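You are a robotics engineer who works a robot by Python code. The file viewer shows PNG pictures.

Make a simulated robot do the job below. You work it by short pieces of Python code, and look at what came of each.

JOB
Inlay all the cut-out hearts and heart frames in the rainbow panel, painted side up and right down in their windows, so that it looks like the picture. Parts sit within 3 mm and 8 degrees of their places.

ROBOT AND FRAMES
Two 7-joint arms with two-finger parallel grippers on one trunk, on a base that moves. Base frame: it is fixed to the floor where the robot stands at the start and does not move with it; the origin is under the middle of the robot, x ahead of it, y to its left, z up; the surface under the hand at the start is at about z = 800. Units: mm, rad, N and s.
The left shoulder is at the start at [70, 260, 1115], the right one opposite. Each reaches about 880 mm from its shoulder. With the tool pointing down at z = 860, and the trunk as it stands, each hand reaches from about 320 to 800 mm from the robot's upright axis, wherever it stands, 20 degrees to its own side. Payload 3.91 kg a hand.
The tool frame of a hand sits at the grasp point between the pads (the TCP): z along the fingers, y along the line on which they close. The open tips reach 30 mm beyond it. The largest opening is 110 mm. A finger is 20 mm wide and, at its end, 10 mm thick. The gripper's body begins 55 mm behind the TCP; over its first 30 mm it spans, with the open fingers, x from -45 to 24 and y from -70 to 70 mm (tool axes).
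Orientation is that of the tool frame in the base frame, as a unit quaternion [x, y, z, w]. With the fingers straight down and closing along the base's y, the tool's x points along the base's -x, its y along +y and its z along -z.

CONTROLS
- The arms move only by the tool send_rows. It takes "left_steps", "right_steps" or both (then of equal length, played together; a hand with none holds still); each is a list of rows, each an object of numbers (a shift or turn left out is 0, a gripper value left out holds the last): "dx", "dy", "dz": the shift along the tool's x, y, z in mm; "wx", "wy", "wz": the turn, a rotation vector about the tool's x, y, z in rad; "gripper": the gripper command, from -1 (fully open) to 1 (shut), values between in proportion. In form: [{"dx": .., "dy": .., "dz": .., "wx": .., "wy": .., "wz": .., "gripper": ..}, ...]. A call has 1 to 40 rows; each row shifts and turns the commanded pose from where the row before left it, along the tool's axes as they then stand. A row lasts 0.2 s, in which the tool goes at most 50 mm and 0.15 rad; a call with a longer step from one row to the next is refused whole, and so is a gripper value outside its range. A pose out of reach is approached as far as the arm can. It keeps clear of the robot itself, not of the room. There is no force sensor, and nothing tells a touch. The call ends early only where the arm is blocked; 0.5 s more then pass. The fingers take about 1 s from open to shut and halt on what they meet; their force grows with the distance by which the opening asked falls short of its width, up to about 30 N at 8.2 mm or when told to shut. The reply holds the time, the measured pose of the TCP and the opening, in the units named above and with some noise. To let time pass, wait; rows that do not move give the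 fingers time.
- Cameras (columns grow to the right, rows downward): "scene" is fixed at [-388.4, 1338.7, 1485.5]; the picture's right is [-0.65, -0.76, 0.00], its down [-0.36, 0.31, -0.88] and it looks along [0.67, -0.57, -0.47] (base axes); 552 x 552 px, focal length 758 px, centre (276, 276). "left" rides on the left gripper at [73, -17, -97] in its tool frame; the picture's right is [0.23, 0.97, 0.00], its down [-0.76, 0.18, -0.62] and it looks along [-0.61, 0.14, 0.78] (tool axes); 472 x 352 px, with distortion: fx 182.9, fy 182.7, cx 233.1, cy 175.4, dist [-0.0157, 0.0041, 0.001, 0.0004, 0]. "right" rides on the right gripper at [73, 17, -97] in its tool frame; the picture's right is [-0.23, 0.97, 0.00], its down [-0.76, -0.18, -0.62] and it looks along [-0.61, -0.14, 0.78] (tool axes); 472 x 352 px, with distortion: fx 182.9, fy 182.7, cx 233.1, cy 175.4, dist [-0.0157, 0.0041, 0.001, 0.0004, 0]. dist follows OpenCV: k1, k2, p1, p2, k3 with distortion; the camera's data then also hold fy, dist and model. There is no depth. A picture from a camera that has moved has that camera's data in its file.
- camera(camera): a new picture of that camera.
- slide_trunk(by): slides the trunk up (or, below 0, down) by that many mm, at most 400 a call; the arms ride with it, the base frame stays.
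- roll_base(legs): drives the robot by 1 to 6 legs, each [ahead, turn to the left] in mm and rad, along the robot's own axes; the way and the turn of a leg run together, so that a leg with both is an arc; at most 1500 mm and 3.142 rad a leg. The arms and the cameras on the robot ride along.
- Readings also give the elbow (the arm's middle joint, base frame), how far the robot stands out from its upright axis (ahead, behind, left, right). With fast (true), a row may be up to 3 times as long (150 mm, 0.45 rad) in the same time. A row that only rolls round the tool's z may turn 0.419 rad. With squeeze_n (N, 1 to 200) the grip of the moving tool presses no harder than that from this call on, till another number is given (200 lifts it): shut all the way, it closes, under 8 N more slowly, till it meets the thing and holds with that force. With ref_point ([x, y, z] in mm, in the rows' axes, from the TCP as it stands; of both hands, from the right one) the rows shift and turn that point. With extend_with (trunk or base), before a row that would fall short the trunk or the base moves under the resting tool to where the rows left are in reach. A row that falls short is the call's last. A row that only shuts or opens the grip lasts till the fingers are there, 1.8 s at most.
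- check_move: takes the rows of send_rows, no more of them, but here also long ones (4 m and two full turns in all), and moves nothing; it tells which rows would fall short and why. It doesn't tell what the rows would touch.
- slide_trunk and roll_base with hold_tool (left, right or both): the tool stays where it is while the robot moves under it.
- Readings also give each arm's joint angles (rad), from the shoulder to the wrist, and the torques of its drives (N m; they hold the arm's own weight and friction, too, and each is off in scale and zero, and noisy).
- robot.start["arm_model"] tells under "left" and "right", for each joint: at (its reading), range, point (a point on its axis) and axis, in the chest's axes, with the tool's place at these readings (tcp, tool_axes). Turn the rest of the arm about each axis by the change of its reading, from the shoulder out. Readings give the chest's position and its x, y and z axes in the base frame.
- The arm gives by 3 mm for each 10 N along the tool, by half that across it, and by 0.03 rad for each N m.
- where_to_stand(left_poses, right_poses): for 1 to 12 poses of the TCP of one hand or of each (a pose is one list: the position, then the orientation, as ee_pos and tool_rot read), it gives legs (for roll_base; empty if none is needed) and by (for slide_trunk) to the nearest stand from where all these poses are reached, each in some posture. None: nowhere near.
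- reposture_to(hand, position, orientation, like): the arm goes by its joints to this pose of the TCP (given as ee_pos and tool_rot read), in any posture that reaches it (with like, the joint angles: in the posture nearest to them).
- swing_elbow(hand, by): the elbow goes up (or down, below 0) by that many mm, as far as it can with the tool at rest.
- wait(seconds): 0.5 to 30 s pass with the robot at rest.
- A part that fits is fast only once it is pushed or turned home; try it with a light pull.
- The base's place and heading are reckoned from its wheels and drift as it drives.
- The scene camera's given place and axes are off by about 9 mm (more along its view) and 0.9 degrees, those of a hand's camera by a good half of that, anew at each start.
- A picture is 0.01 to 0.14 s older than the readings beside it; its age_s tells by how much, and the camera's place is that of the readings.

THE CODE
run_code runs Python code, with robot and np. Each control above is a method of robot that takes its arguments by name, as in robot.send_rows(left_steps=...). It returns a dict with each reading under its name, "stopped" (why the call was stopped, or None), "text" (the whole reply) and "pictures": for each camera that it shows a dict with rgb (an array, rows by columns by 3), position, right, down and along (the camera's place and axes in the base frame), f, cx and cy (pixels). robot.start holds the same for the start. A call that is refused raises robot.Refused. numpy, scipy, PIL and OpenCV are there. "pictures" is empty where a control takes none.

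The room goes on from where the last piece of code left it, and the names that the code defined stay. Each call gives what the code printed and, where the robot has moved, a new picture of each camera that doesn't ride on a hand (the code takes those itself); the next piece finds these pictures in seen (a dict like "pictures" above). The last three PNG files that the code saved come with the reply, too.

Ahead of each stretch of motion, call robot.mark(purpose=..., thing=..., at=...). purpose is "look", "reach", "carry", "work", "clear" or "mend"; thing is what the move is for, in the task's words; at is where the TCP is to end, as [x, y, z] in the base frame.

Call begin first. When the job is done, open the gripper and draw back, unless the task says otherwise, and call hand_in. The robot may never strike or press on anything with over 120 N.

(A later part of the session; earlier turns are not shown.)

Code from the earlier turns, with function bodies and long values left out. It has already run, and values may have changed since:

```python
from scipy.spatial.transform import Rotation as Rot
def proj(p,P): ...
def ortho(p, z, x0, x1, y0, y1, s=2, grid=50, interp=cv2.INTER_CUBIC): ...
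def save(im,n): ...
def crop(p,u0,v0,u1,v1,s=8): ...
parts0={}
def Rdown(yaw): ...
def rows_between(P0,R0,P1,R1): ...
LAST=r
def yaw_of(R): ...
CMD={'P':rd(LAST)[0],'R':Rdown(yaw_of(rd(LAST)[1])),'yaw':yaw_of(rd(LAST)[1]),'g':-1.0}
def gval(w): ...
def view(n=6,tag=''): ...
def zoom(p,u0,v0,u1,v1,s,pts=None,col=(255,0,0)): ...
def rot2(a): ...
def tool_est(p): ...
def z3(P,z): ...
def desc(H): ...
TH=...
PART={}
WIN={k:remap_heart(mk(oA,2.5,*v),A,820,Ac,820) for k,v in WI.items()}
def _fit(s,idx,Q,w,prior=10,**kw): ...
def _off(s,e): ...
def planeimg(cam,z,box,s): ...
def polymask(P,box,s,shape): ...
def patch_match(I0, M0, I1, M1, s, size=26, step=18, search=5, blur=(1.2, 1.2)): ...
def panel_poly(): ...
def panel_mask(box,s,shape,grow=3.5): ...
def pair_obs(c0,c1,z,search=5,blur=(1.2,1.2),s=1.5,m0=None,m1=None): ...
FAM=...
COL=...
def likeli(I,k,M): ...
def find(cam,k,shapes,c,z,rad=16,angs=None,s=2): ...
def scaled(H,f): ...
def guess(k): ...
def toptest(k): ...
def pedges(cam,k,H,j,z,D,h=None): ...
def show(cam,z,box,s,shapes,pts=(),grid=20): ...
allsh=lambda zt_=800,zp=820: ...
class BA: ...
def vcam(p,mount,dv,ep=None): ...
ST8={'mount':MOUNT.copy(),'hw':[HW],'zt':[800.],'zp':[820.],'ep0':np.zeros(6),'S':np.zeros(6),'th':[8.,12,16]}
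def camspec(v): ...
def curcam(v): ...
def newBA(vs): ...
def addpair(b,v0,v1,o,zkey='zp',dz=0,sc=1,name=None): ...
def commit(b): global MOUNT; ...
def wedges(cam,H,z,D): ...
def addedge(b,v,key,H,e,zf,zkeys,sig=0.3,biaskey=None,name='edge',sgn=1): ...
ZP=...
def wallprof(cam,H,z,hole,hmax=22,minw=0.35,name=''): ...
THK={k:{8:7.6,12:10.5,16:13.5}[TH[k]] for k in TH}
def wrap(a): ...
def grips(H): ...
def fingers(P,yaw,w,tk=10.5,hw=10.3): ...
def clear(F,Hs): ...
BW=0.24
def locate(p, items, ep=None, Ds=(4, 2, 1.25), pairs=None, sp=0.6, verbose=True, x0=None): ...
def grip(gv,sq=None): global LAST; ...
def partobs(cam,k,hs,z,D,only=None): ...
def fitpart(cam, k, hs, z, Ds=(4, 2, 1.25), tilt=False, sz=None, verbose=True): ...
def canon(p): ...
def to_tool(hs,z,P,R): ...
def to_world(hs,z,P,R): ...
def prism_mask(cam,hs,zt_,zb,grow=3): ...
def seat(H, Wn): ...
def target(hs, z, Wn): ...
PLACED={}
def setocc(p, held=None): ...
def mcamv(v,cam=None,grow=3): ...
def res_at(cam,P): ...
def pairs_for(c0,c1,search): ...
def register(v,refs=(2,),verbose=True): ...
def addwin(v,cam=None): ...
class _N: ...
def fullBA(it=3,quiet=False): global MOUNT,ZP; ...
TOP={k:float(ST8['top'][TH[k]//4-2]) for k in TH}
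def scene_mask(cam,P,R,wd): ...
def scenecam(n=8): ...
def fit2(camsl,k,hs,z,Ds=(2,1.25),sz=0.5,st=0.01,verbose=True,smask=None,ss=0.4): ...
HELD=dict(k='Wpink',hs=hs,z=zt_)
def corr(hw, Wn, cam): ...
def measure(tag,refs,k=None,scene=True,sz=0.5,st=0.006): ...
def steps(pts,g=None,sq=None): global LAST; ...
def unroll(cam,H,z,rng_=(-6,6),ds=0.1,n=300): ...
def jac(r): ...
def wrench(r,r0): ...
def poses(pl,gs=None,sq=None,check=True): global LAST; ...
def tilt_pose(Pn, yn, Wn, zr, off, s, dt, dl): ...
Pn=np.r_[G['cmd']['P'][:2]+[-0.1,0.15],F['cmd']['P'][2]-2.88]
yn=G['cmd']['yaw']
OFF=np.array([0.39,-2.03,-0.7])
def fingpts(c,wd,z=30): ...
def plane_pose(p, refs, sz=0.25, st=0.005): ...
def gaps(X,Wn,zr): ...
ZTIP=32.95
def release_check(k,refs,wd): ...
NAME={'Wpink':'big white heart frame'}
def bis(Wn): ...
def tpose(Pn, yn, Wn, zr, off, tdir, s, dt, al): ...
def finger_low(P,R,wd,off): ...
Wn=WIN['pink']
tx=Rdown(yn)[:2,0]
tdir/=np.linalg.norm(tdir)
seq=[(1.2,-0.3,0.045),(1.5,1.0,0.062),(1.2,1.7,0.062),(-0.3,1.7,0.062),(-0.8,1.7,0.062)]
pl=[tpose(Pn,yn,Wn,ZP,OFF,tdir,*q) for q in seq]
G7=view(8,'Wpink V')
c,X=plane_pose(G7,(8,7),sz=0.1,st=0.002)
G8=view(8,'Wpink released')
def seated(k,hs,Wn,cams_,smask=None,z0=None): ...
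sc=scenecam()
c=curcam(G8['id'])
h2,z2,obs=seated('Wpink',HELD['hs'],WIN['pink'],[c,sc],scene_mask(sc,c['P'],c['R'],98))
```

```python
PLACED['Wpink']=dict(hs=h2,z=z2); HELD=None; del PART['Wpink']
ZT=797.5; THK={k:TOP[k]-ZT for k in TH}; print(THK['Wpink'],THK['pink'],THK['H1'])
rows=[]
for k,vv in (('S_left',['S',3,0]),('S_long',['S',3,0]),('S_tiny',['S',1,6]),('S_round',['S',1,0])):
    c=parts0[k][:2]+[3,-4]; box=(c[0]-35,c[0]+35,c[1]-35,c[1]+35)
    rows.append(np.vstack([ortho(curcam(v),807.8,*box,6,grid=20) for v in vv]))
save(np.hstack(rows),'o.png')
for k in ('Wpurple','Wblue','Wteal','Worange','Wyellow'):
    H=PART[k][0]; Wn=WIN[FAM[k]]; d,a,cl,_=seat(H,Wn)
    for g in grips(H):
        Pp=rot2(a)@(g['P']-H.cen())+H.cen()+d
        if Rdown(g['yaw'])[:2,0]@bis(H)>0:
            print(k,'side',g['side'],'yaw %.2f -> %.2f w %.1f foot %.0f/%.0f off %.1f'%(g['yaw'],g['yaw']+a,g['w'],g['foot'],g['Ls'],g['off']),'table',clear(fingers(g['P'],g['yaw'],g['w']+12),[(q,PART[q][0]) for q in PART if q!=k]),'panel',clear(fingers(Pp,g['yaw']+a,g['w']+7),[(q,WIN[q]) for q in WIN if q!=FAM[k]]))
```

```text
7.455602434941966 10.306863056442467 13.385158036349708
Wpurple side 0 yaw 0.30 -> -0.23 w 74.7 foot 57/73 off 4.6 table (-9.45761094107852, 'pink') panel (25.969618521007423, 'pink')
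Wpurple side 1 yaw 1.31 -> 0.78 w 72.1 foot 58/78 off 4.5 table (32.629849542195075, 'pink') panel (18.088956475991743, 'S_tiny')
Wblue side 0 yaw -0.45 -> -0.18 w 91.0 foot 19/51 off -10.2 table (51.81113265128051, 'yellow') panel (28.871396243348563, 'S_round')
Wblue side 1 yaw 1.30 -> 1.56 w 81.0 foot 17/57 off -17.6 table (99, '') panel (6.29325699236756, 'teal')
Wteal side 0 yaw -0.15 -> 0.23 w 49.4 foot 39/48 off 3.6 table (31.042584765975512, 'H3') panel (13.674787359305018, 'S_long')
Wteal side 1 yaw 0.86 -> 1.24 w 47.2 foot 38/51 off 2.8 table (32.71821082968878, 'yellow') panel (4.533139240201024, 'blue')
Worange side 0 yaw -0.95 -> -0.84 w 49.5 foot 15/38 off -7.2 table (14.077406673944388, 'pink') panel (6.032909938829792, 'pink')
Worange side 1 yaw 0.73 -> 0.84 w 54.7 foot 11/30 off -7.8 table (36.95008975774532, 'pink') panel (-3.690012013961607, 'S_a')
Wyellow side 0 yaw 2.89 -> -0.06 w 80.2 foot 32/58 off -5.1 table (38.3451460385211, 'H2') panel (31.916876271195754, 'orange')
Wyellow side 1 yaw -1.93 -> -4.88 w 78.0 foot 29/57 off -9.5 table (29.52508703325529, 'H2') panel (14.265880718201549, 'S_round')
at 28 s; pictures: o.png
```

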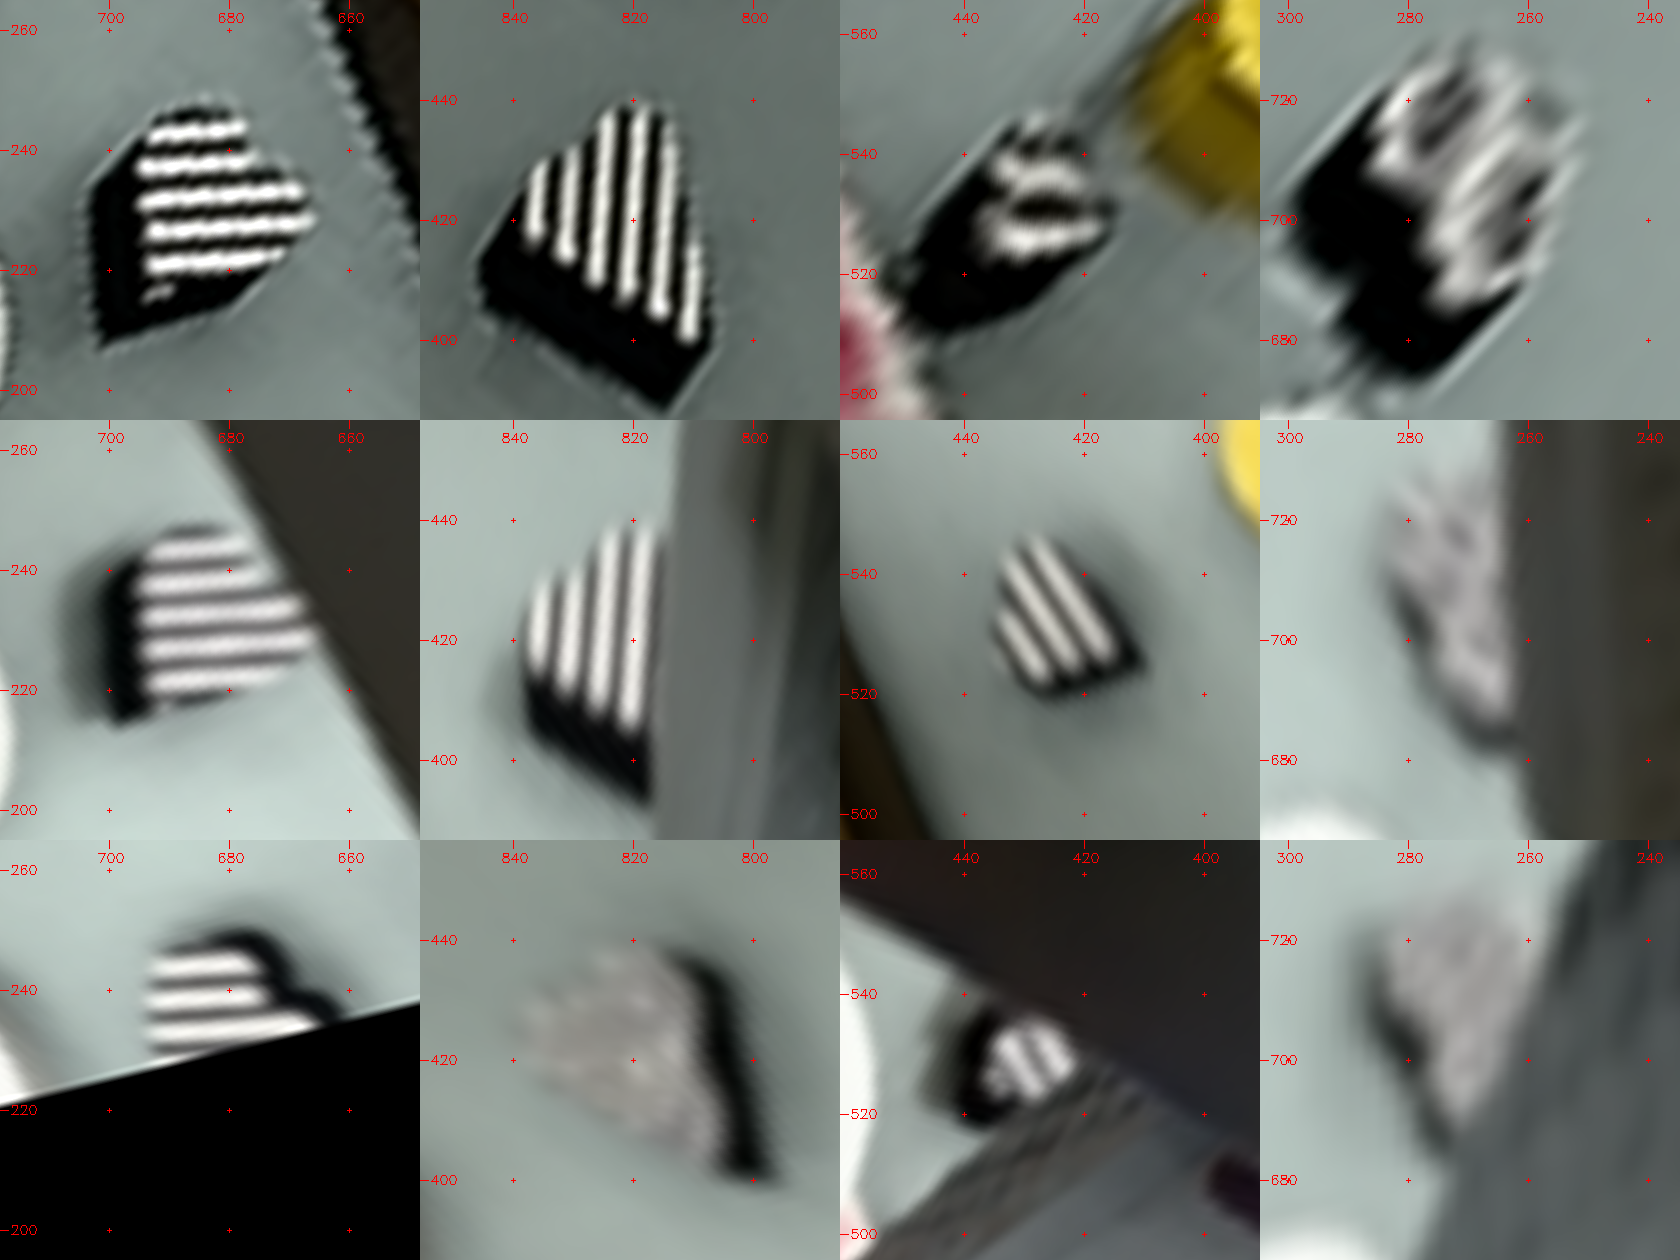

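```python
NAME.update({'Wpurple':'long white heart frame','Wblue':'wide white heart frame','Wyellow':'white heart frame of the yellow band','Worange':'small white heart frame (top)','Wteal':'small white heart frame (bottom)','pink':'pink heart frame','blue':'blue heart frame','yellow':'yellow heart frame','purple':'purple heart frame','orange':'orange heart','teal':'teal heart','H1':'white heart for the yellow frame','H2':'white heart for the blue frame','H3':'white heart for the purple frame','H4':'white heart for the pink frame','S_left':'striped heart (top corner)','S_long':'long striped heart','S_tiny':'tiny striped heart','S_round':'round striped heart'})
HOST={'pink':'Wpink','purple':'Wpurple','blue':'Wblue','yellow':'Wyellow','orange':'Worange','teal':'Wteal','H1':'yellow','H2':'blue','H3':'purple','H4':'pink'}
def put_at(H,c,ax): return H.moved(np.array(c)-H.cen(),np.radians(ax)-H.axis())
for k,c,ax in (('S_left',(232,683),-40),('S_long',(423,821),31),('S_tiny',(532,427),55),('S_round',(708,269),105)): PART[k]=[put_at(WIN[FAM[k]].offset(-0.5),c,ax)]
ZFL=ZP+4.06-THK['Wpink']
def hole(k):
    if k in HOST: return PLACED[HOST[k]]['hs'][1],ZFL+THK[HOST[k]]
    return WIN[FAM[k]],ZP
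UP={8:2.4,12:4.6,16:6.5}   # fingertips above the part's underside
FQ=[((370,600),2.24),((205,788),1.83),((478,542),2.49),((407,196),3.27)]
def f7(P):
    sh=np.array(LAST['chest position'])[:2]+np.array(LAST['chest axes']).T[:2,:2]@[70,260]; d=np.array(P[:2])-sh; hd=LAST['robot x, y, heading'][2]
    a=wrap(np.arctan2(d[1],d[0])-hd); return 2.38+0.49-a-hd+0.18*(a>1.0)+(np.hypot(*d)-400)*0.0009
def options(k,margin=6):
    H=PART[k][0]; Wn,zr=hole(k); d,a,cl,_=seat(H,Wn); out=[]
    for i,g in enumerate(grips(H)):
        Pp=rot2(a)@(g['P']-H.cen())+H.cen()+d
        zt_=ZFL+UP[TH[k]]; obst=[(q,v['hs'][0]) for q,v in PLACED.items() if FAM[q]!=FAM[k] and v['z']>zr-0.5]
        y=g['yaw']+2*np.pi*np.round(-(g['yaw']+(f7(g['P'])+f7(Pp)+a)/2)/(2*np.pi)); g=dict(g,yaw=y,Pp=Pp,a=a); out.append(g)
        print(k,i,'cam on %s side'%('tip' if Rdown(y)[:2,0]@bis(H)>0 else 'lobe'),'yaw %.2f -> %.2f q7 %.1f -> %.1f w %.1f foot %.0f/%.0f off %.1f'%(y,y+a,y+f7(g['P']),y+a+f7(Pp),g['w'],g['foot'],g['Ls'],g['off']),'table %.1f %s'%clear(fingers(g['P'],y,g['w']+2*margin),[(q,PART[q][0]) for q in PART if q!=k]),'panel %.1f %s'%clear(fingers(Pp,y+a,g['w']+7),obst))
    return out
print([(round(f7(P),2),f) for P,f in FQ],CMD['yaw'])
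for k in ('pink','Wpurple','S_left','S_long','Worange'): options(k)
```

```text
[(np.float64(2.37), 2.24), (np.float64(1.86), 1.83), (np.float64(2.67), 2.49), (np.float64(3.26), 3.27)] -0.5599593563646584
pink 0 cam on lobe side yaw -3.26 -> -3.69 q7 -1.1 -> -1.0 w 63.8 foot 31/52 off -4.5 table -8.6 Wpurple panel 99.0 
pink 1 cam on tip side yaw -0.12 -> -0.55 q7 2.0 -> 2.1 w 63.8 foot 31/52 off -4.5 table -8.6 Wpurple panel 99.0 
pink 2 cam on tip side yaw -5.10 -> -5.53 q7 -3.0 -> -2.8 w 65.4 foot 34/52 off -1.4 table 13.5 H1 panel 99.0 
pink 3 cam on lobe side yaw -1.96 -> -2.39 q7 0.2 -> 0.3 w 65.4 foot 34/52 off -1.4 table 13.7 H1 panel 99.0 
Wpurple 0 cam on lobe side yaw -2.84 -> -3.37 q7 -0.7 -> -0.8 w 74.7 foot 57/73 off 4.6 table -9.7 pink panel 26.5 Wpink
Wpurple 1 cam on tip side yaw 0.30 -> -0.23 q7 2.4 -> 2.4 w 74.7 foot 57/73 off 4.6 table -9.5 pink panel 26.6 Wpink
Wpurple 2 cam on tip side yaw -4.97 -> -5.50 q7 -2.8 -> -2.9 w 72.1 foot 58/78 off 4.5 table 32.6 pink panel 69.8 Wpink
Wpurple 3 cam on lobe side yaw -1.83 -> -2.36 q7 0.3 -> 0.3 w 72.1 foot 58/78 off 4.5 table 32.6 pink panel 69.6 Wpink
S_left 0 cam on lobe side yaw -4.43 -> -2.94 q7 -2.5 -> -0.1 w 28.0 foot 14/21 off -0.4 table 19.7 Wpurple panel 49.1 Wpink
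S_left 1 cam on tip side yaw -1.29 -> 0.20 q7 0.7 -> 3.1 w 28.0 foot 14/21 off -0.4 table 19.4 Wpurple panel 49.0 Wpink
S_left 2 cam on tip side yaw -6.24 -> -4.74 q7 -4.3 -> -1.9 w 26.3 foot 12/22 off -3.0 table 35.9 Wpurple panel 31.2 Wpink
S_left 3 cam on lobe side yaw -3.09 -> -1.60 q7 -1.2 -> 1.3 w 26.3 foot 12/22 off -3.0 table 35.9 Wpurple panel 31.3 Wpink
S_long 0 cam on lobe side yaw -3.00 -> -3.06 q7 -0.7 -> -0.7 w 27.1 foot 29/35 off 3.9 table 21.1 Worange panel 94.1 Wpink
S_long 1 cam on tip side yaw 0.14 -> 0.08 q7 2.5 -> 2.4 w 27.1 foot 29/35 off 3.9 table 20.8 Worange panel 94.1 Wpink
S_long 2 cam on tip side yaw -5.31 -> -5.38 q7 -3.0 -> -3.0 w 28.2 foot 29/33 off 4.7 table 22.2 Worange panel 75.6 Wpink
S_long 3 cam on lobe side yaw -2.17 -> -2.24 q7 0.2 -> 0.1 w 28.2 foot 29/33 off 4.7 table 22.0 Worange panel 75.3 Wpink
Worange 0 cam on lobe side yaw -4.09 -> -3.98 q7 -1.9 -> -1.3 w 49.5 foot 15/38 off -7.2 table 14.1 pink panel 7.0 Wpink
Worange 1 cam on tip side yaw -0.95 -> -0.84 q7 1.3 -> 1.9 w 49.5 foot 15/38 off -7.2 table 14.1 pink panel 6.9 Wpink
Worange 2 cam on tip side yaw -5.56 -> -5.45 q7 -3.3 -> -2.7 w 54.7 foot 11/30 off -7.8 table 22.4 S_long panel 19.9 Wpink
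Worange 3 cam on lobe side yaw -2.41 -> -2.30 q7 -0.2 -> 0.4 w 54.7 foot 11/30 off -7.8 table 22.4 S_long panel 19.9 Wpink
at 28 s; pictures: none, as the robot has not moved
```

```python
def Rof(w): return Rot.from_rotvec([w[4],w[5],0]).as_matrix()@Rdown(w[3])
def six(P,R,near):
    z=R[:,2]; ax=np.cross([0,0,-1.],z); n=np.linalg.norm(ax); t=ax/max(n,1e-12)*np.arcsin(min(n,1)); y=yaw_of(Rot.from_rotvec(-t).as_matrix()@R)
    return np.r_[P,near+wrap(y-near),t[:2]]
def plan6(way,vmax=46,wmax=0.14,acc=16,vend=6,blend=14):
    pts=np.array([six(CMD['P'],CMD['R'],CMD['yaw'])]+[np.r_[w,np.zeros(6-len(w))] for w in way]); k=vmax/wmax; sc=np.array([1,1,1,k,k,k]); Q=pts*sc
    nrm=lambda d:np.maximum(np.linalg.norm(d[...,:3],axis=-1),np.linalg.norm(d[...,3:],axis=-1)); dense=[Q[0]]
    for i in range(1,len(Q)-1):
        a=Q[i-1]-Q[i]; b=Q[i+1]-Q[i]; la,lb=nrm(a),nrm(b); bl=blend[i-1] if np.ndim(blend) else blend
        A=Q[i]+a/la*min(bl,la*0.48); B_=Q[i]+b/lb*min(2.5*bl if i==1 else bl,lb*0.48)
        if i==len(Q)-2: A=Q[i]+a/la*min(2.5*bl,la*0.48)
        if i==1 and len(Q)==3: A=Q[i]+a/la*min(bl,la*0.48)
        for t in np.linspace(0,1,9): dense.append((1-t)**2*A+2*t*(1-t)*Q[i]+t*t*B_)
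    dense.append(Q[-1]); dense=np.array(dense); L=np.r_[0,np.cumsum(nrm(np.diff(dense,axis=0))+1e-9)]; n=1
    while True:
        i=np.arange(n); st=np.minimum(np.minimum(acc*(i+0.6),vend*(i[::-1]+0.7)+1.5*i[::-1]**2),vmax)
        if st.sum()>=L[-1]: break
        n+=1
    sp=np.cumsum(st)/st.sum()*L[-1]; return np.stack([np.interp(sp,L,dense[:,j]) for j in range(6)],1)/sc
def run6(W,gs=None,sq=None):
    for i in range(0,len(W),40):
        r=poses([(w[:3],Rof(w)) for w in W[i:i+40]],None if gs is None else gs[i:i+40],sq); CMD['yaw']=W[min(i+39,len(W)-1),3]
    return r
def dry(W):
    rows=[]; P,R=CMD['P'],CMD['R']
    for w in W[:40]: rows.append({a:float(b) for a,b in rows_between(P,R,w[:3],Rof(w)).items()}); P,R=w[:3],Rof(w)
    return robot.check_move(left_steps=rows)['text']
ZCLR=876.; OFFP=np.array([1.3,-1.8,-0.3]); YOFF=0.004
def reach(k,g,margin=6,hover=None,via=None,off=None,run=True):
    off=OFFP if off is None else off
    zg=ZT+ZTIP+UP[TH[k]]; T=np.r_[g['P'],zg]-off; y=g['yaw']-YOFF; P=CMD['P']
    way=[(P[0],P[1],max(ZCLR+4,P[2]+1),CMD['yaw'])]+(via or [])+[(T[0],T[1],ZCLR-4,y)]+([(T[0],T[1],T[2],y)] if hover is None else [])
    W=plan6(way); gs=[gval(min(g['w']+2*margin,110)) if (w[2]>ZCLR-6 or i>3) else None for i,w in enumerate(W)]
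    if not run: print(len(W),dry(W)); return W
    robot.mark(purpose='reach',thing=NAME[k],at=[float(a) for a in W[-1,:3]+off]); run6(W,gs)
def toolshapes(p,k,hs,z,refit=True,Ds=(4,2.5,1.5)):
    c=canon(p); hs,x,obs=fitpart(c,k,hs,z,Ds=Ds)
    if refit:
        for j in range(len(hs)):
            for D in (1.75,1.25):
                H=hs[j].copy(); e=pedges(c,k,H,j,z,D); Q=e['Q']-(0 if k in COL else (BW/e['k'])[:,None]*H.nor()[e['idx']]*(-1 if j else 1))
                rr=H.fit(e['idx'],Q,(e['k']/0.3)**2*0.2,prior=0.5); hs[j]=H
            print('  ',j,len(rr),'/',2*H.n,'rms %.2f'%rr.std(),desc(H))
    return hs
def tshow(p,k,hs,z,name='o.png',extra=()):
    c=canon(p); cc=hs[0].cen(); R=max(np.abs(hs[0].dense()-cc).max()+16,36); s=min(14,560/R)
    save(show(c,z,(cc[0]-R,cc[0]+R,cc[1]-R,cc[1]+R),s,[(H,z) for H in hs]+list(extra),[] if k[0]=='S' else [pedges(c,k,H,j,z,1.25)['px'] for j,H in enumerate(hs)]),name)
def gripgeo(hs):
    g=min(grips(hs[0]),key=lambda g:abs(wrap(g['yaw']))); print('grip centre off',g['P'],'yaw off %.3f width %.1f'%(g['yaw'],g['w'])); return g
def at_part(k,off=None):
    global HELD
    off=OFFP if off is None else off
    p=view(8,k+' down'); P=CMD['P']+off; hs,z=to_tool(PART[k],TOP[k],P,Rdown(CMD['yaw']+YOFF))
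    hs=toolshapes(p,k,hs,z); gripgeo(hs); fit2([canon(p)],k,[hole(k)[0].offset(-0.52).moved(*seat(hole(k)[0],hs[0])[:2])],z,sz=2,st=0.003)
    tshow(p,k,hs,z); HELD=dict(k=k,hs=hs,z=z); return p
g=options('Wpurple')[3]
W=reach('Wpurple',g,run=False); print(W[:,:4])
reach('Wpurple',g); p=at_part('Wpurple')
```

```text
Wpurple 0 cam on lobe side yaw -2.84 -> -3.37 q7 -0.7 -> -0.8 w 74.7 foot 57/73 off 4.6 table -9.7 pink panel 26.5 Wpink
Wpurple 1 cam on tip side yaw 0.30 -> -0.23 q7 2.4 -> 2.4 w 74.7 foot 57/73 off 4.6 table -9.5 pink panel 26.6 Wpink
Wpurple 2 cam on tip side yaw -4.97 -> -5.50 q7 -2.8 -> -2.9 w 72.1 foot 58/78 off 4.5 table 32.6 pink panel 69.8 Wpink
Wpurple 3 cam on lobe side yaw -1.83 -> -2.36 q7 0.3 -> 0.3 w 72.1 foot 58/78 off 4.5 table 32.6 pink panel 69.6 Wpink
14 every row is in reach
[[474.76 543.59 861.87  -0.56]
 [469.   551.93 878.2   -0.61]
 [453.99 573.64 878.91  -0.73]
 [437.38 597.69 878.05  -0.87]
 [420.77 621.73 877.18  -1.01]
 [404.15 645.77 876.31  -1.15]
 [387.54 669.82 875.44  -1.29]
 [370.93 693.86 874.57  -1.43]
 [354.31 717.91 873.7   -1.56]
 [337.7  741.95 872.83  -1.7 ]
 [324.8  760.61 868.46  -1.81]
 [321.75 765.03 848.87  -1.83]
 [321.75 765.03 837.3   -1.83]
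 [321.75 765.03 833.15  -1.83]]
t=31.9 stopped None P [321.3 763.5 832.8] err [-0.45 -1.53 -0.35] rot err mrad [-2.43  3.18  3.17] open 84.3 q [ 0.52  2.23 -2.12  1.7  -0.07  0.43  0.27] elbow [230.9, 635.0, 1291.8]
part Wpurple d [ 0.68 -0.05] ang mrad -1.0 dz 0.00 tilt mrad [0. 0.] n 433 rms px 0.20
   0 220 / 240 rms 0.15 cen [ 5.3  -6.98] axis 153.6 c1 [ 74.25 -18.73] r1 22.75 c2 [77.89 16.97] r2 19.34 e [0. 0.] area 4514
   1 212 / 224 rms 0.08 cen [ 7.18 -8.55] axis 153.2 c1 [ 53.26 -13.03] r1 16.45 c2 [55.42 11.94] r2 14.30 e [0. 0.] area 2332
grip centre off [0.48 0.09] yaw off -0.001 width 72.5
fit2 Wpurple d [-0.25  0.05] ang mrad -2.2 dz 0.23 tilt mrad [ 0.91 -6.96] n [220] sd [0.09 0.05 1.76 0.18 2.81 4.81]
at 32 s; pictures: scene, o.png
```

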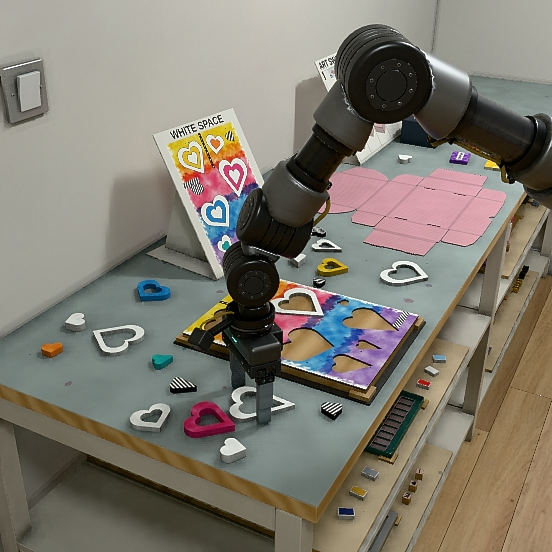

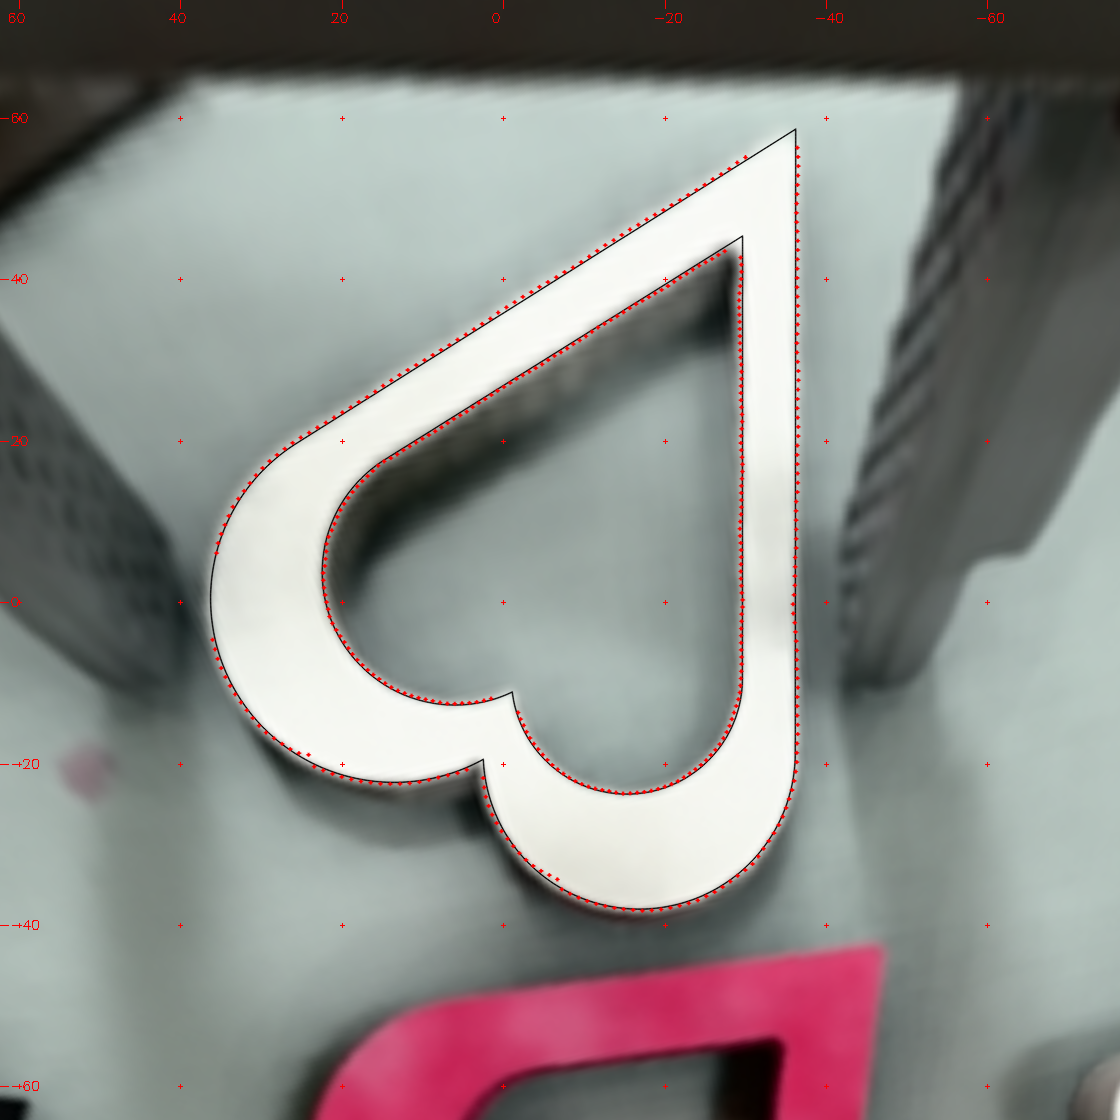

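```python
def close_(sq=12):
    k=HELD['k']; grip(1,sq); p=view(8,k+' gripped'); g=min(grips(HELD['hs'][0]),key=lambda g:abs(wrap(g['yaw'])))
    hs=[H.moved(np.array([0,-g['P'][1]]),-wrap(g['yaw']),g['P']) for H in HELD['hs']]
    hs,x,obs=heldfit([canon(p)],k,hs,HELD['z'],sz=0.25,st=0.003,Ds=(3,1.5)); HELD.update(hs=hs,z=HELD['z']+x[3],w=LAST['left_opening']); gripgeo(hs); return p
def heldfit(cl,k,hs,z,**kw): return fit2(cl,k,hs,z,**kw)
def tiltplan(k):
    Wn,zr=hole(k); b=bis(Wn); Nn=Wn.nor(); sb=Nn[0]@b; ax=-(Wn.pts()-Wn.tip)@b; good=(Nn@b>=min(0.45,sb-0.01))
    reachL=min(ax[:Wn.n][good[:Wn.n]&(np.arange(Wn.n)<0.75*Wn.n)].max(),ax[Wn.n:][good[Wn.n:]&(np.arange(Wn.n)>0.25*Wn.n)].max())
    d1={8:2.0,12:2.4,16:2.4}[TH[k]] if k[0]!='S' else 2.0
    al=min(d1/(0.75*reachL),0.14); d1=min(d1,al*0.9*reachL)
    d2=2.6 if k[0]=='S' else UP[TH[k]]-0.8
    return dict(al=al,d1=d1,d2=d2,s0=float(np.clip(0.9/sb,1.3,2.0)),sc=-0.4/sb-0.25,b=b)
def nominal(k):
    Wn,zr=hole(k); T,ya,cl,sd_=target(HELD['hs'],HELD['z'],Wn); ya=CMD['yaw']+wrap(ya-CMD['yaw']) if 'yaw1' not in HELD else HELD['yaw1']+wrap(ya-HELD['yaw1'])
    return np.r_[T,zr-HELD['z']+THK[k]],ya,cl,sd_
OFFW=np.array([0.3,-2.0,-0.6])
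def carry(via=None,run=True,hov=5,off=None):
    k=HELD['k']; Wn,zr=hole(k); Pn,yn,cl,sd_=nominal(k); tp=tiltplan(k); off=OFFW if off is None else off; print('play %.2f rms %.2f'%(cl,sd_),tp)
    P1,R1=tpose(Pn-off,yn-YOFF,Wn,zr,off,tp['b'],tp['s0'],-hov,tp['al']); w=six(P1,R1,yn); P=CMD['P']; zc=ZCLR+UP[TH[k]]
    W=plan6([(P[0],P[1],zc+2,CMD['yaw'])]+(via or [])+[np.r_[w[:2],max(zc,w[2]+12),w[3:]],w],vend=6)
    if not run: print(len(W),dry(W)); return W
    robot.mark(purpose='carry',thing=NAME[k],at=[float(a) for a in Pn-[0,0,tp['d2']]]); run6(W)
COVER={}
GB=(200,640,370,770)
def cover(v):
    if v not in COVER:
        c=mcamv(v); I,M,uv=planeimg(c,ZP,GB,0.25); M&=panel_mask(GB,0.25,M.shape); a=np.abs(np.gradient(uv[...,0],axis=0)*np.gradient(uv[...,1],axis=1)-np.gradient(uv[...,0],axis=1)*np.gradient(uv[...,1],axis=0))/16
        COVER[v]=np.nan_to_num(np.minimum(a,2.0))*M
    return COVER[v]
REFS=[0,2,6,7]
def autoreg(p,off=None):
    v=p['id']; off=OFFW if off is None else off
    ST8['v',v]=np.r_[p['cmd']['P']+off-tool_est(p)[0],0,0,0]; cv=cover(v); sc=sorted(REFS,key=lambda r_:-np.minimum(cover(r_),cv).sum()); refs=list(dict.fromkeys(sc[:2]+[2]))
    return register(v,refs)
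def epfix(p,c):
    # tool pose in this stand's own (odometry) frame
    return c['P'],c['R']
def in_tool(cam,c):
    Rr=Rdown(0)@c['R'].T; q=dict(cam); q['position']=Rr@(cam['position']-c['P'])
    for a in ('right','down','along'): q[a]=Rr@cam[a]
    return q
def look_held(tag,sz=0.35,st=0.005,keep=True,off=None):
    k=HELD['k']; p=view(8,k+' '+tag); setocc(p,dict(HELD)); c=autoreg(p,off); sc=scenecam(6); p['scene']=sc; sm=scene_mask(sc,c['P'],c['R'],p['open'])
    hs,x,obs=heldfit([canon(p),in_tool(sc,c)],k,HELD['hs'],HELD['z'],sz=sz,st=st,smask=sm)
    if keep: HELD.update(hs=hs,z=HELD['z']+x[3])
    P=hs[0].dense(100); X=z3(P,HELD['z']+(0 if keep else x[3])-THK[k]+(P-hs[0].cen())@x[4:6])@(c['R']@Rdown(0).T).T+c['P']
    gaps(X,*hole(k)); p['X']=X; p['c']=c
    a=np.r_[hs[0].tip*0.6+hs[0].cen()*0.4,HELD['z']-THK[k]]; R0=Rdown(0).T
    p['off']=(c['P']+c['R']@R0@a)-(CMD['P']+CMD['R']@R0@a); p['yoff']=Rot.from_matrix(c['R']@CMD['R'].T).as_rotvec()[2]; print('offset at the part',p['off'],'yaw %.4f'%p['yoff'])
    return p
def insert(p,run=True,dz=0.0):
    k=HELD['k']; Wn,zr=hole(k); Pn,yn,cl,sd_=nominal(k); t=tiltplan(k); off=p['off']; al,d1,d2,s0,sc=t['al'],t['d1'],t['d2']+dz,t['s0'],t['sc']
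    seq=[(s0,-2.0,al),(s0,0.3,al),(s0,d1,al),(0.4*s0,d1,al),(sc,d1,al),(sc,(d1+min(d1,d2))/2,al*0.5),(sc,min(d1,d2),0)]+([(sc*0.7,d2,0)] if d2>d1+0.2 else [(sc*0.7,d2,0)])
    pl=[tpose(Pn-off,yn-p['yoff'],Wn,zr,off,t['b'],*q) for q in seq]; fl=[finger_low(*q,HELD['w'],off)-zr for q in pl]; print('fingers over rim',np.array(fl))
    if min(fl)<0.45: raise RuntimeError('fingers low')
    if run: poses(pl)
def pshow(p,name='c2.png'):
    k=HELD['k'] if HELD else p['tag'].split()[0]; q=proj(canon(p),[0,0,-28]); u,v=np.round(q).astype(int); h=110 if TH[k]==8 else 65
    save(crop(p,u-h,max(v-h,0),u+h,v+int(0.65*h),7 if h>100 else 11),name)
close_(); HELD['yaw1']=g['yaw']+g['a']; carry(); p=look_held('hover'); insert(p,run=False); pshow(p)
```

```text
t=33.1 stopped None P [322.6 764.3 833.5] err [ 0.85 -0.73  0.35] rot err mrad [-5.23  3.55  0.37] open 71.8 q [ 0.52  2.23 -2.12  1.7  -0.07  0.44  0.27] elbow [227.0, 638.6, 1290.4]
fit2 Wpurple d [0.26 0.51] ang mrad -0.1 dz 0.34 tilt mrad [-1.92  0.26] n [161, 200] sd [0.09 0.04 1.41 0.18 3.28 2.47]
grip centre off [0.74 0.51] yaw off -0.000 width 72.5
play 0.45 rms 0.11 {'al': np.float64(0.04130756890239931), 'd1': 2.0, 'd2': 1.5999999999999999, 's0': 1.8480269384304753, 'sc': np.float64(-1.0713453059691003), 'b': array([-0.96, -0.27])}
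t=36.0 stopped None P [371.7 473.6 859.7] err [ 1.69 -0.61 -0.68] rot err mrad [-1.49  4.88  6.74] open 71.7 q [-0.04  2.31 -1.13  2.32 -0.28 -0.01  0.4 ] elbow [302.7, 515.5, 1351.5]
reg 21 {'prior': (6, 1.13), 'pair6': (12, 0.59), 'pair7': (12, 0.82), 'pair2': (58, 1.09)} dv [ 1.05  0.2   0.37  0.45 -1.96 -1.52] sd [0.07 0.07 0.1  1.35 0.98 0.49] true-cmd [ 1.88 -1.4  -0.19] [0.15 1.97 6.06]
fit2 Wpurple d [0.12 0.11] ang mrad -1.1 dz -0.06 tilt mrad [-4.95 -3.09] n [133, 182, 139, 104] sd [0.08 0.06 2.01 0.12 2.89 3.5 ]
gap   [ 1.91  2.02  2.11  2.19 -0.08 -2.6  -2.8  -1.31 -2.61 -1.95  1.21  2.17  2.08  1.99]
depth [-5.33 -6.07 -6.81 -7.55 -8.36 -9.17 -9.33 -9.03 -9.45 -9.38 -8.6  -7.76 -6.93 -6.1 ]
offset at the part [ 1.86 -1.65 -0.11] yaw 0.0061
fingers over rim [5.71 3.41 1.71 1.71 1.71 1.12 0.52 0.52]
at 36 s; pictures: scene, c2.png
```

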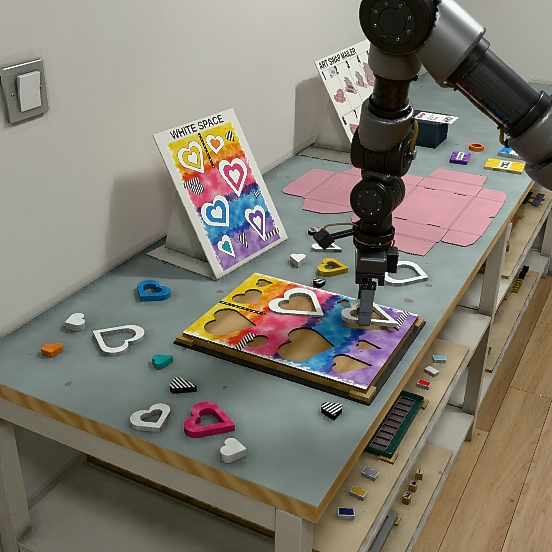

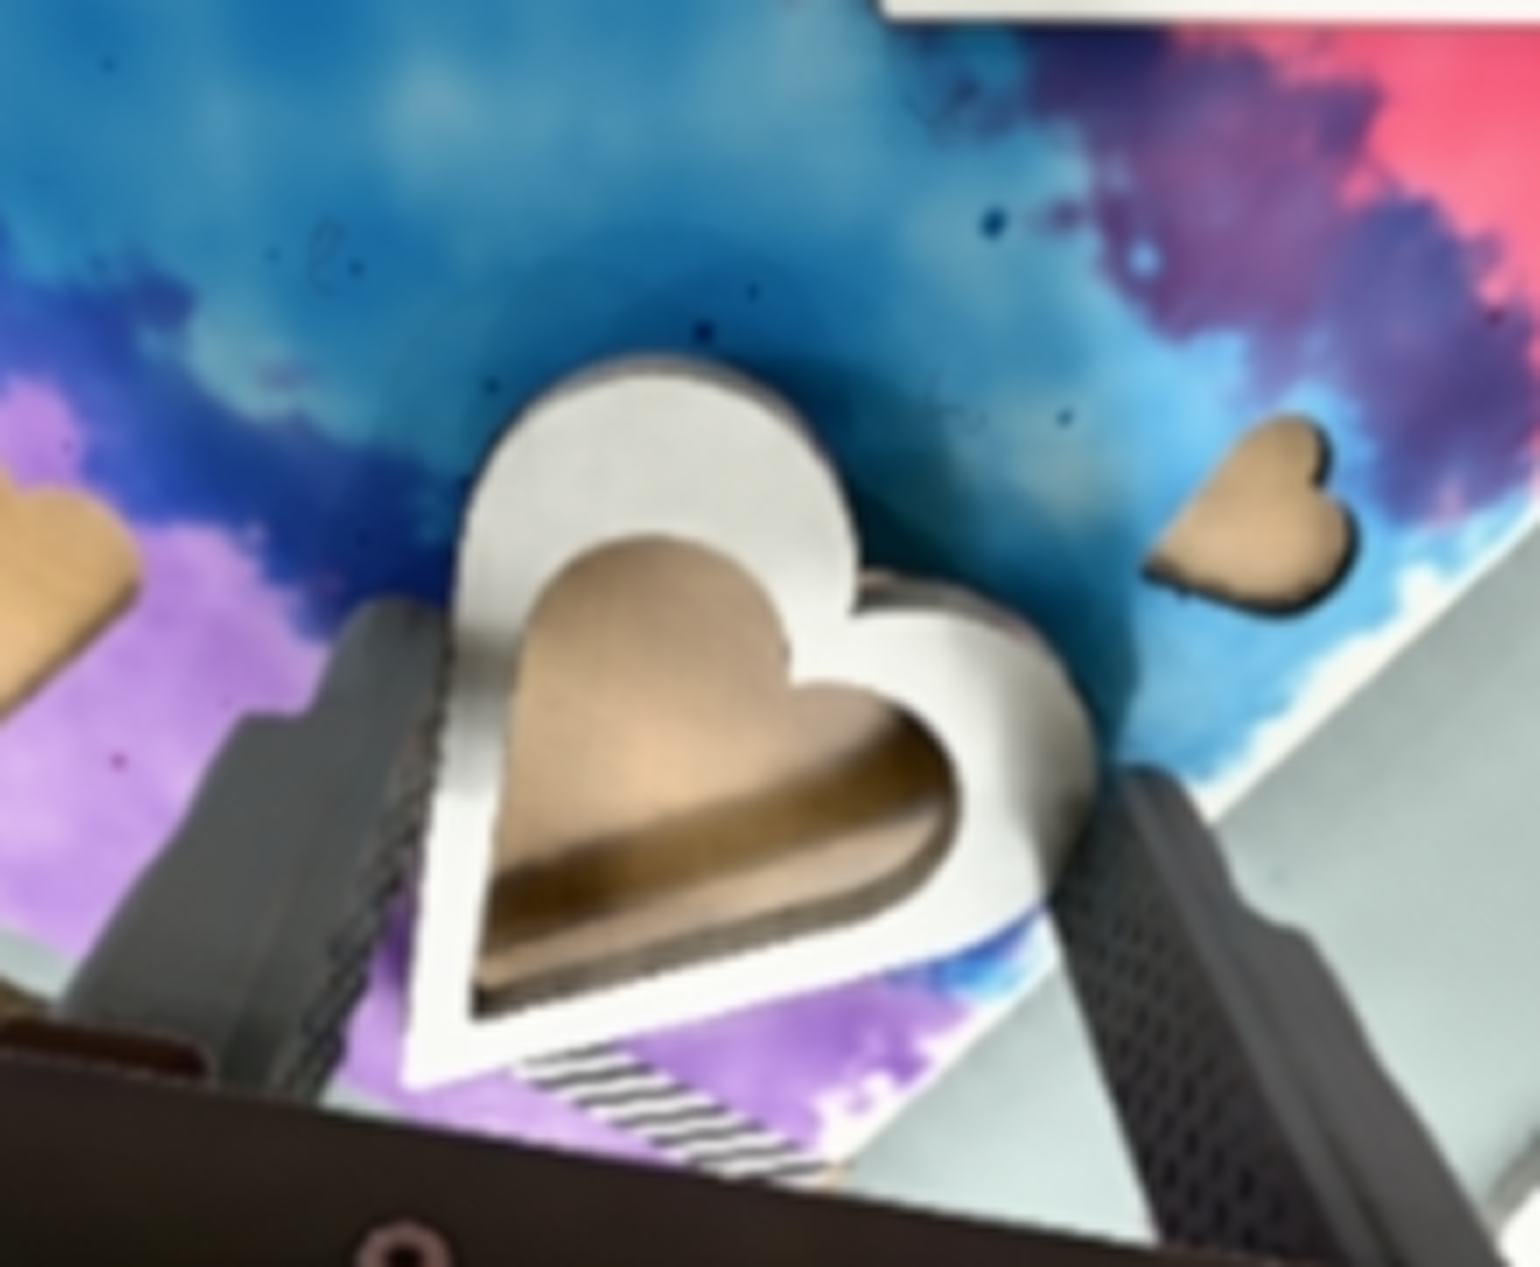

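```python
insert(p); q=look_held('in',sz=1,st=0.02,keep=False,off=p['off']); pshow(q)
```

```text
fingers over rim [5.71 3.41 1.71 1.71 1.71 1.12 0.52 0.52]
t=37.6 stopped None P [367.3 471.8 850. ] err [-0.1  -1.93 -0.51] rot err mrad [ 0.    0.   -0.47] open 71.7 q [-0.05  2.28 -1.13  2.3  -0.29  0.02  0.39] elbow [311.9, 517.7, 1339.9]
reg 22 {'prior': (6, 1.76), 'pair6': (16, 0.84), 'pair7': (14, 0.89), 'pair2': (58, 1.15)} dv [ 1.94  1.29 -0.05  0.17 -3.52  0.8 ] sd [0.06 0.06 0.1  1.34 1.   0.48] true-cmd [ 2.   -1.53  0.  ] [-0.44 -2.88  1.85]
fit2 Wpurple d [-0.07 -0.02] ang mrad 0.3 dz 0.03 tilt mrad [-5.48 -0.44] n [133, 187, 148, 85] sd [0.08 0.06 1.96 0.12 2.8  3.71]
gap   [-0.33  0.42  0.4   0.39  0.62  0.82  0.68  1.22  0.91  0.78  0.48  0.26  0.06 -0.14]
depth [1.92 1.81 1.69 1.57 1.44 1.29 1.24 1.29 1.21 1.2  1.33 1.48 1.63 1.78]
offset at the part [ 2.12 -1.63 -0.12] yaw 0.0019
at 38 s; pictures: scene, c2.png
```

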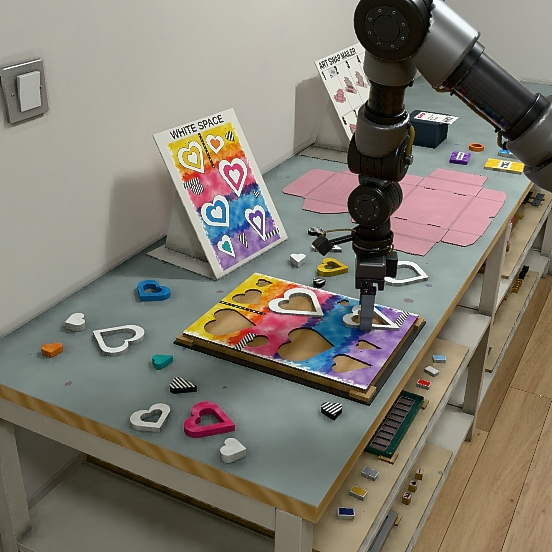

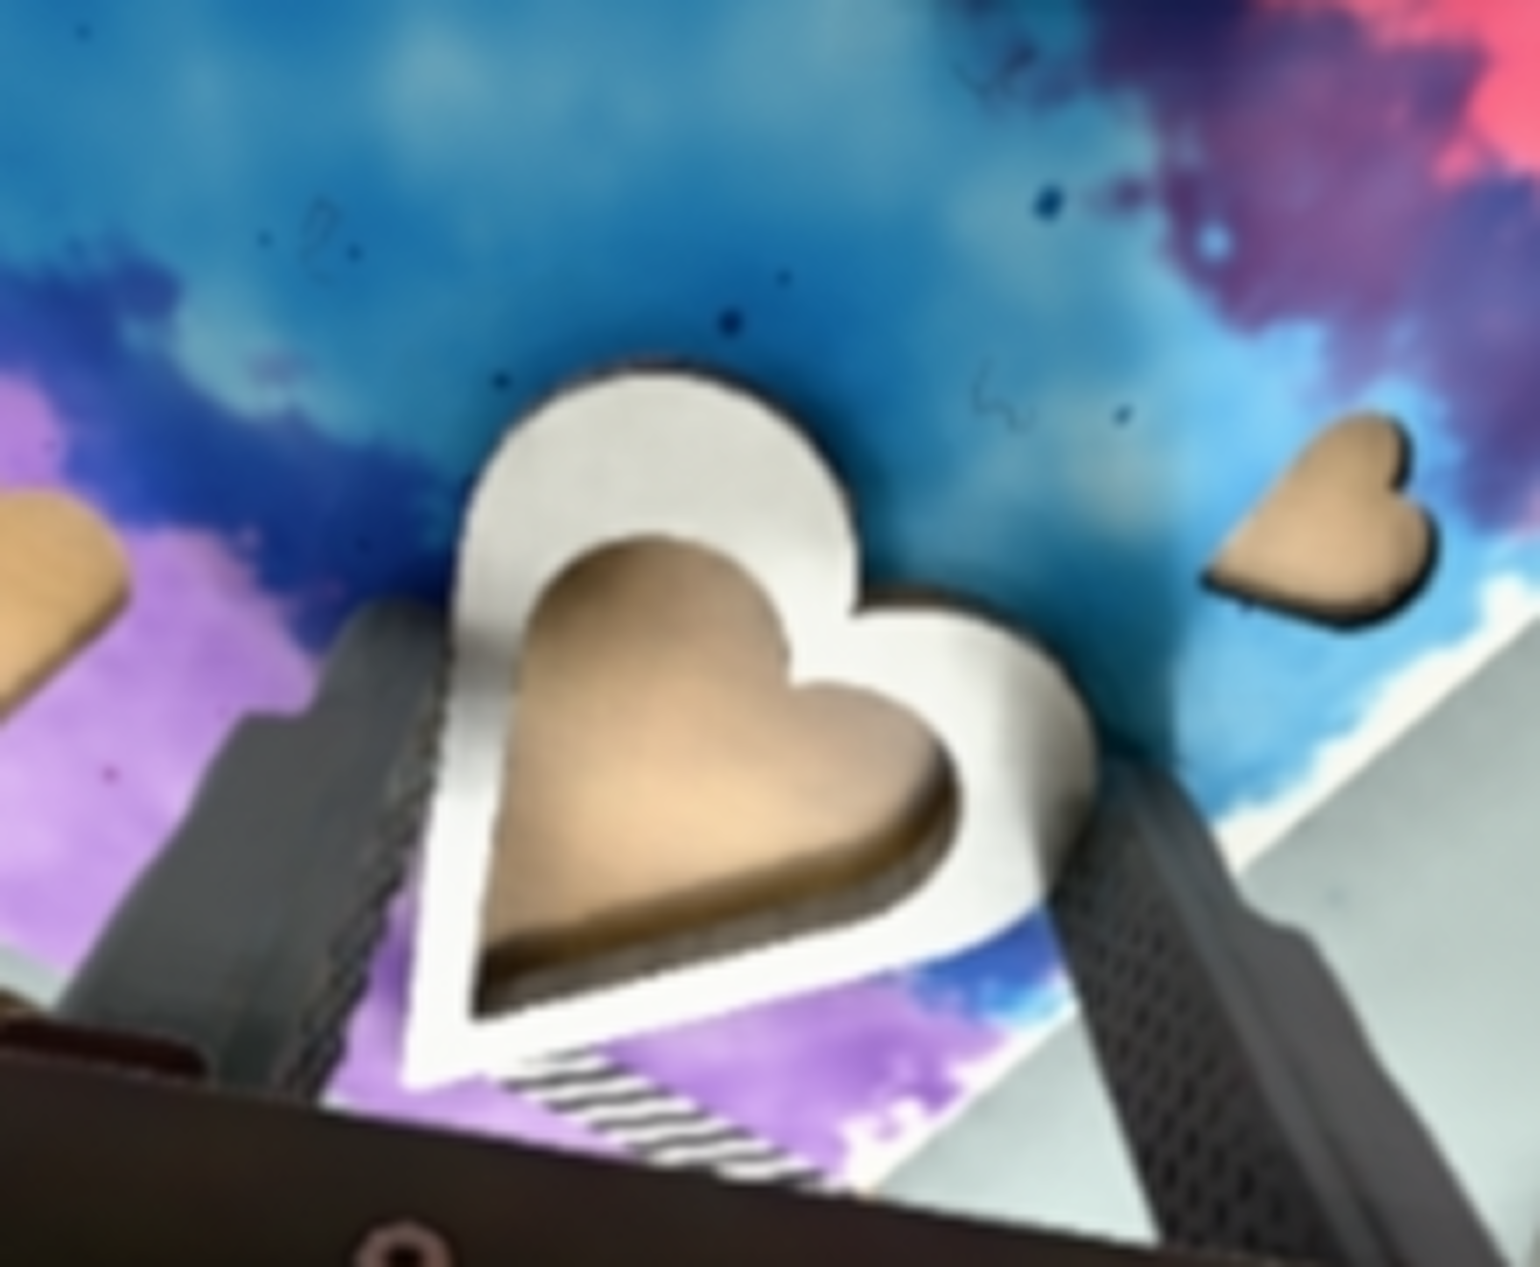

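```python
def release(q,add=7):
    global HELD
    k=HELD['k']; robot.mark(purpose='clear',thing=NAME[k],at=[float(a) for a in CMD['P']+q['off']]); grip(gval(HELD['w']+add))
    p=view(8,k+' released'); setocc(p,dict(HELD)); c=autoreg(p,q['off']); sc=scenecam(6); p['scene']=sc; sm=scene_mask(sc,c['P'],c['R'],p['open']); cu=curcam(p['id'])
    Wn,zr=hole(k); hs,_=to_world(HELD['hs'],HELD['z'],c['P'],c['R']); d,a,cl,_=seat(hs[0],Wn); cc=hs[0].cen(); h=[H.moved(d,a,cc) for H in hs]; z0=ZFL+THK[k]
    h2,x,obs=heldfit([cu,sc],k,h,z0,Ds=(2,1.25),sz=3,st=0.1,smask=sm); P=h2[0].dense(50); zz=x[3]+(P-h2[0].cen())@x[4:6]
    print(k,'top against its seated height: mean %.2f min %.2f max %.2f'%(x[3],zz.min(),zz.max()),'least gap %.2f'%(-Wn.sd(P)).min())
    ok=zz.max()<1.0
    if ok:
        h2,x,obs=heldfit([cu,sc],k,h2,z0,Ds=(1.25,),sz=0.1,st=0.001,smask=sm,verbose=False)
    PLACED[k]=dict(hs=h2,z=z0); PART.pop(k,None); pshow(p); HELD=None; REFS.append(p['id']); addwin(p['id'],wmask(p,k)); return ok
def wmask(p,k):
    p['placed'][k]=([H.copy() for H in PLACED[k]['hs']],PLACED[k]['z']); COVER.pop(p['id'],None); return mcamv(p['id'])
ok=release(q)
if ok:
    g=options('pink')[3]; reach('pink',g); p=at_part('pink')
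```

```text
t=38.4 stopped None P [367.3 472.1 849.9] err [-0.1  -1.63 -0.61] rot err mrad [ 0.    0.   -0.47] open 78.1 q [-0.05  2.28 -1.13  2.3  -0.29  0.02  0.39] elbow [310.0, 519.8, 1340.3]
reg 23 {'prior': (6, 1.54), 'pair6': (16, 1.1), 'pair7': (16, 1.36), 'pair2': (58, 1.16)} dv [ 2.1   1.07 -0.39  0.12 -2.38 -0.31] sd [0.06 0.06 0.1  1.35 1.02 0.5 ] true-cmd [ 2.16 -1.45 -0.43] [-0.61 -1.81  0.58]
fit2 Wpurple d [-0.2   0.07] ang mrad -5.5 dz -0.27 tilt mrad [1.56 3.06] n [165, 191, 149, 101] sd [0.05 0.07 1.87 0.12 3.09 3.46]
Wpurple top against its seated height: mean -0.27 min -0.41 max -0.11 least gap -0.29
code19:109: RuntimeWarning: divide by zero encountered in scalar divide
  ok=visible(cam,px)&visible(cam,px+2*m)&H.away(cr/np.median(k)+0.5)
pink 0 cam on lobe side yaw -3.26 -> -3.69 q7 -1.1 -> -1.0 w 63.8 foot 31/52 off -4.5 table 17.7 Worange panel 52.8 Wpurple
pink 1 cam on tip side yaw -0.12 -> -0.55 q7 2.0 -> 2.1 w 63.8 foot 31/52 off -4.5 table 18.0 Worange panel 52.5 Wpurple
pink 2 cam on tip side yaw -5.10 -> -5.53 q7 -3.0 -> -2.8 w 65.4 foot 34/52 off -1.4 table 13.5 H1 panel 69.3 Wpurple
pink 3 cam on lobe side yaw -1.96 -> -2.39 q7 0.2 -> 0.3 w 65.4 foot 34/52 off -1.4 table 13.7 H1 panel 69.3 Wpurple
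t=41.4 stopped None P [330.7 836.4 835.8] err [ 0.02 -0.71  0.45] rot err mrad [ 1.11 -1.66  3.09] open 77.4 q [ 0.65  2.17 -2.3   1.4  -0.02  0.63  0.11] elbow [227.7, 654.0, 1259.2]
part pink d [ 0.13 -0.05] ang mrad -2.1 dz -0.00 tilt mrad [-0.  0.] n 364 rms px 0.23
   0 226 / 240 rms 0.13 cen [-1.35 -5.17] axis 144.8 c1 [ 53.25 -17.69] r1 20.39 c2 [52.82 14.93] r2 18.29 e [0. 0.] area 3254
   1 138 / 150 rms 0.08 cen [ 0.55 -6.3 ] axis 144.8 c1 [ 31.1 -10. ] r1 11.95 c2 [30.82  8.5 ] r2 10.91 e [0. 0.] area 1109
grip centre off [0.08 0.02] yaw off 0.002 width 65.6
fit2 pink d [0.01 0.07] ang mrad 1.1 dz 0.16 tilt mrad [-16.    -2.91] n [225] sd [0.1  0.04 2.26 0.25 5.46 5.02]
at 41 s; pictures: scene, c2.png, o.png
```

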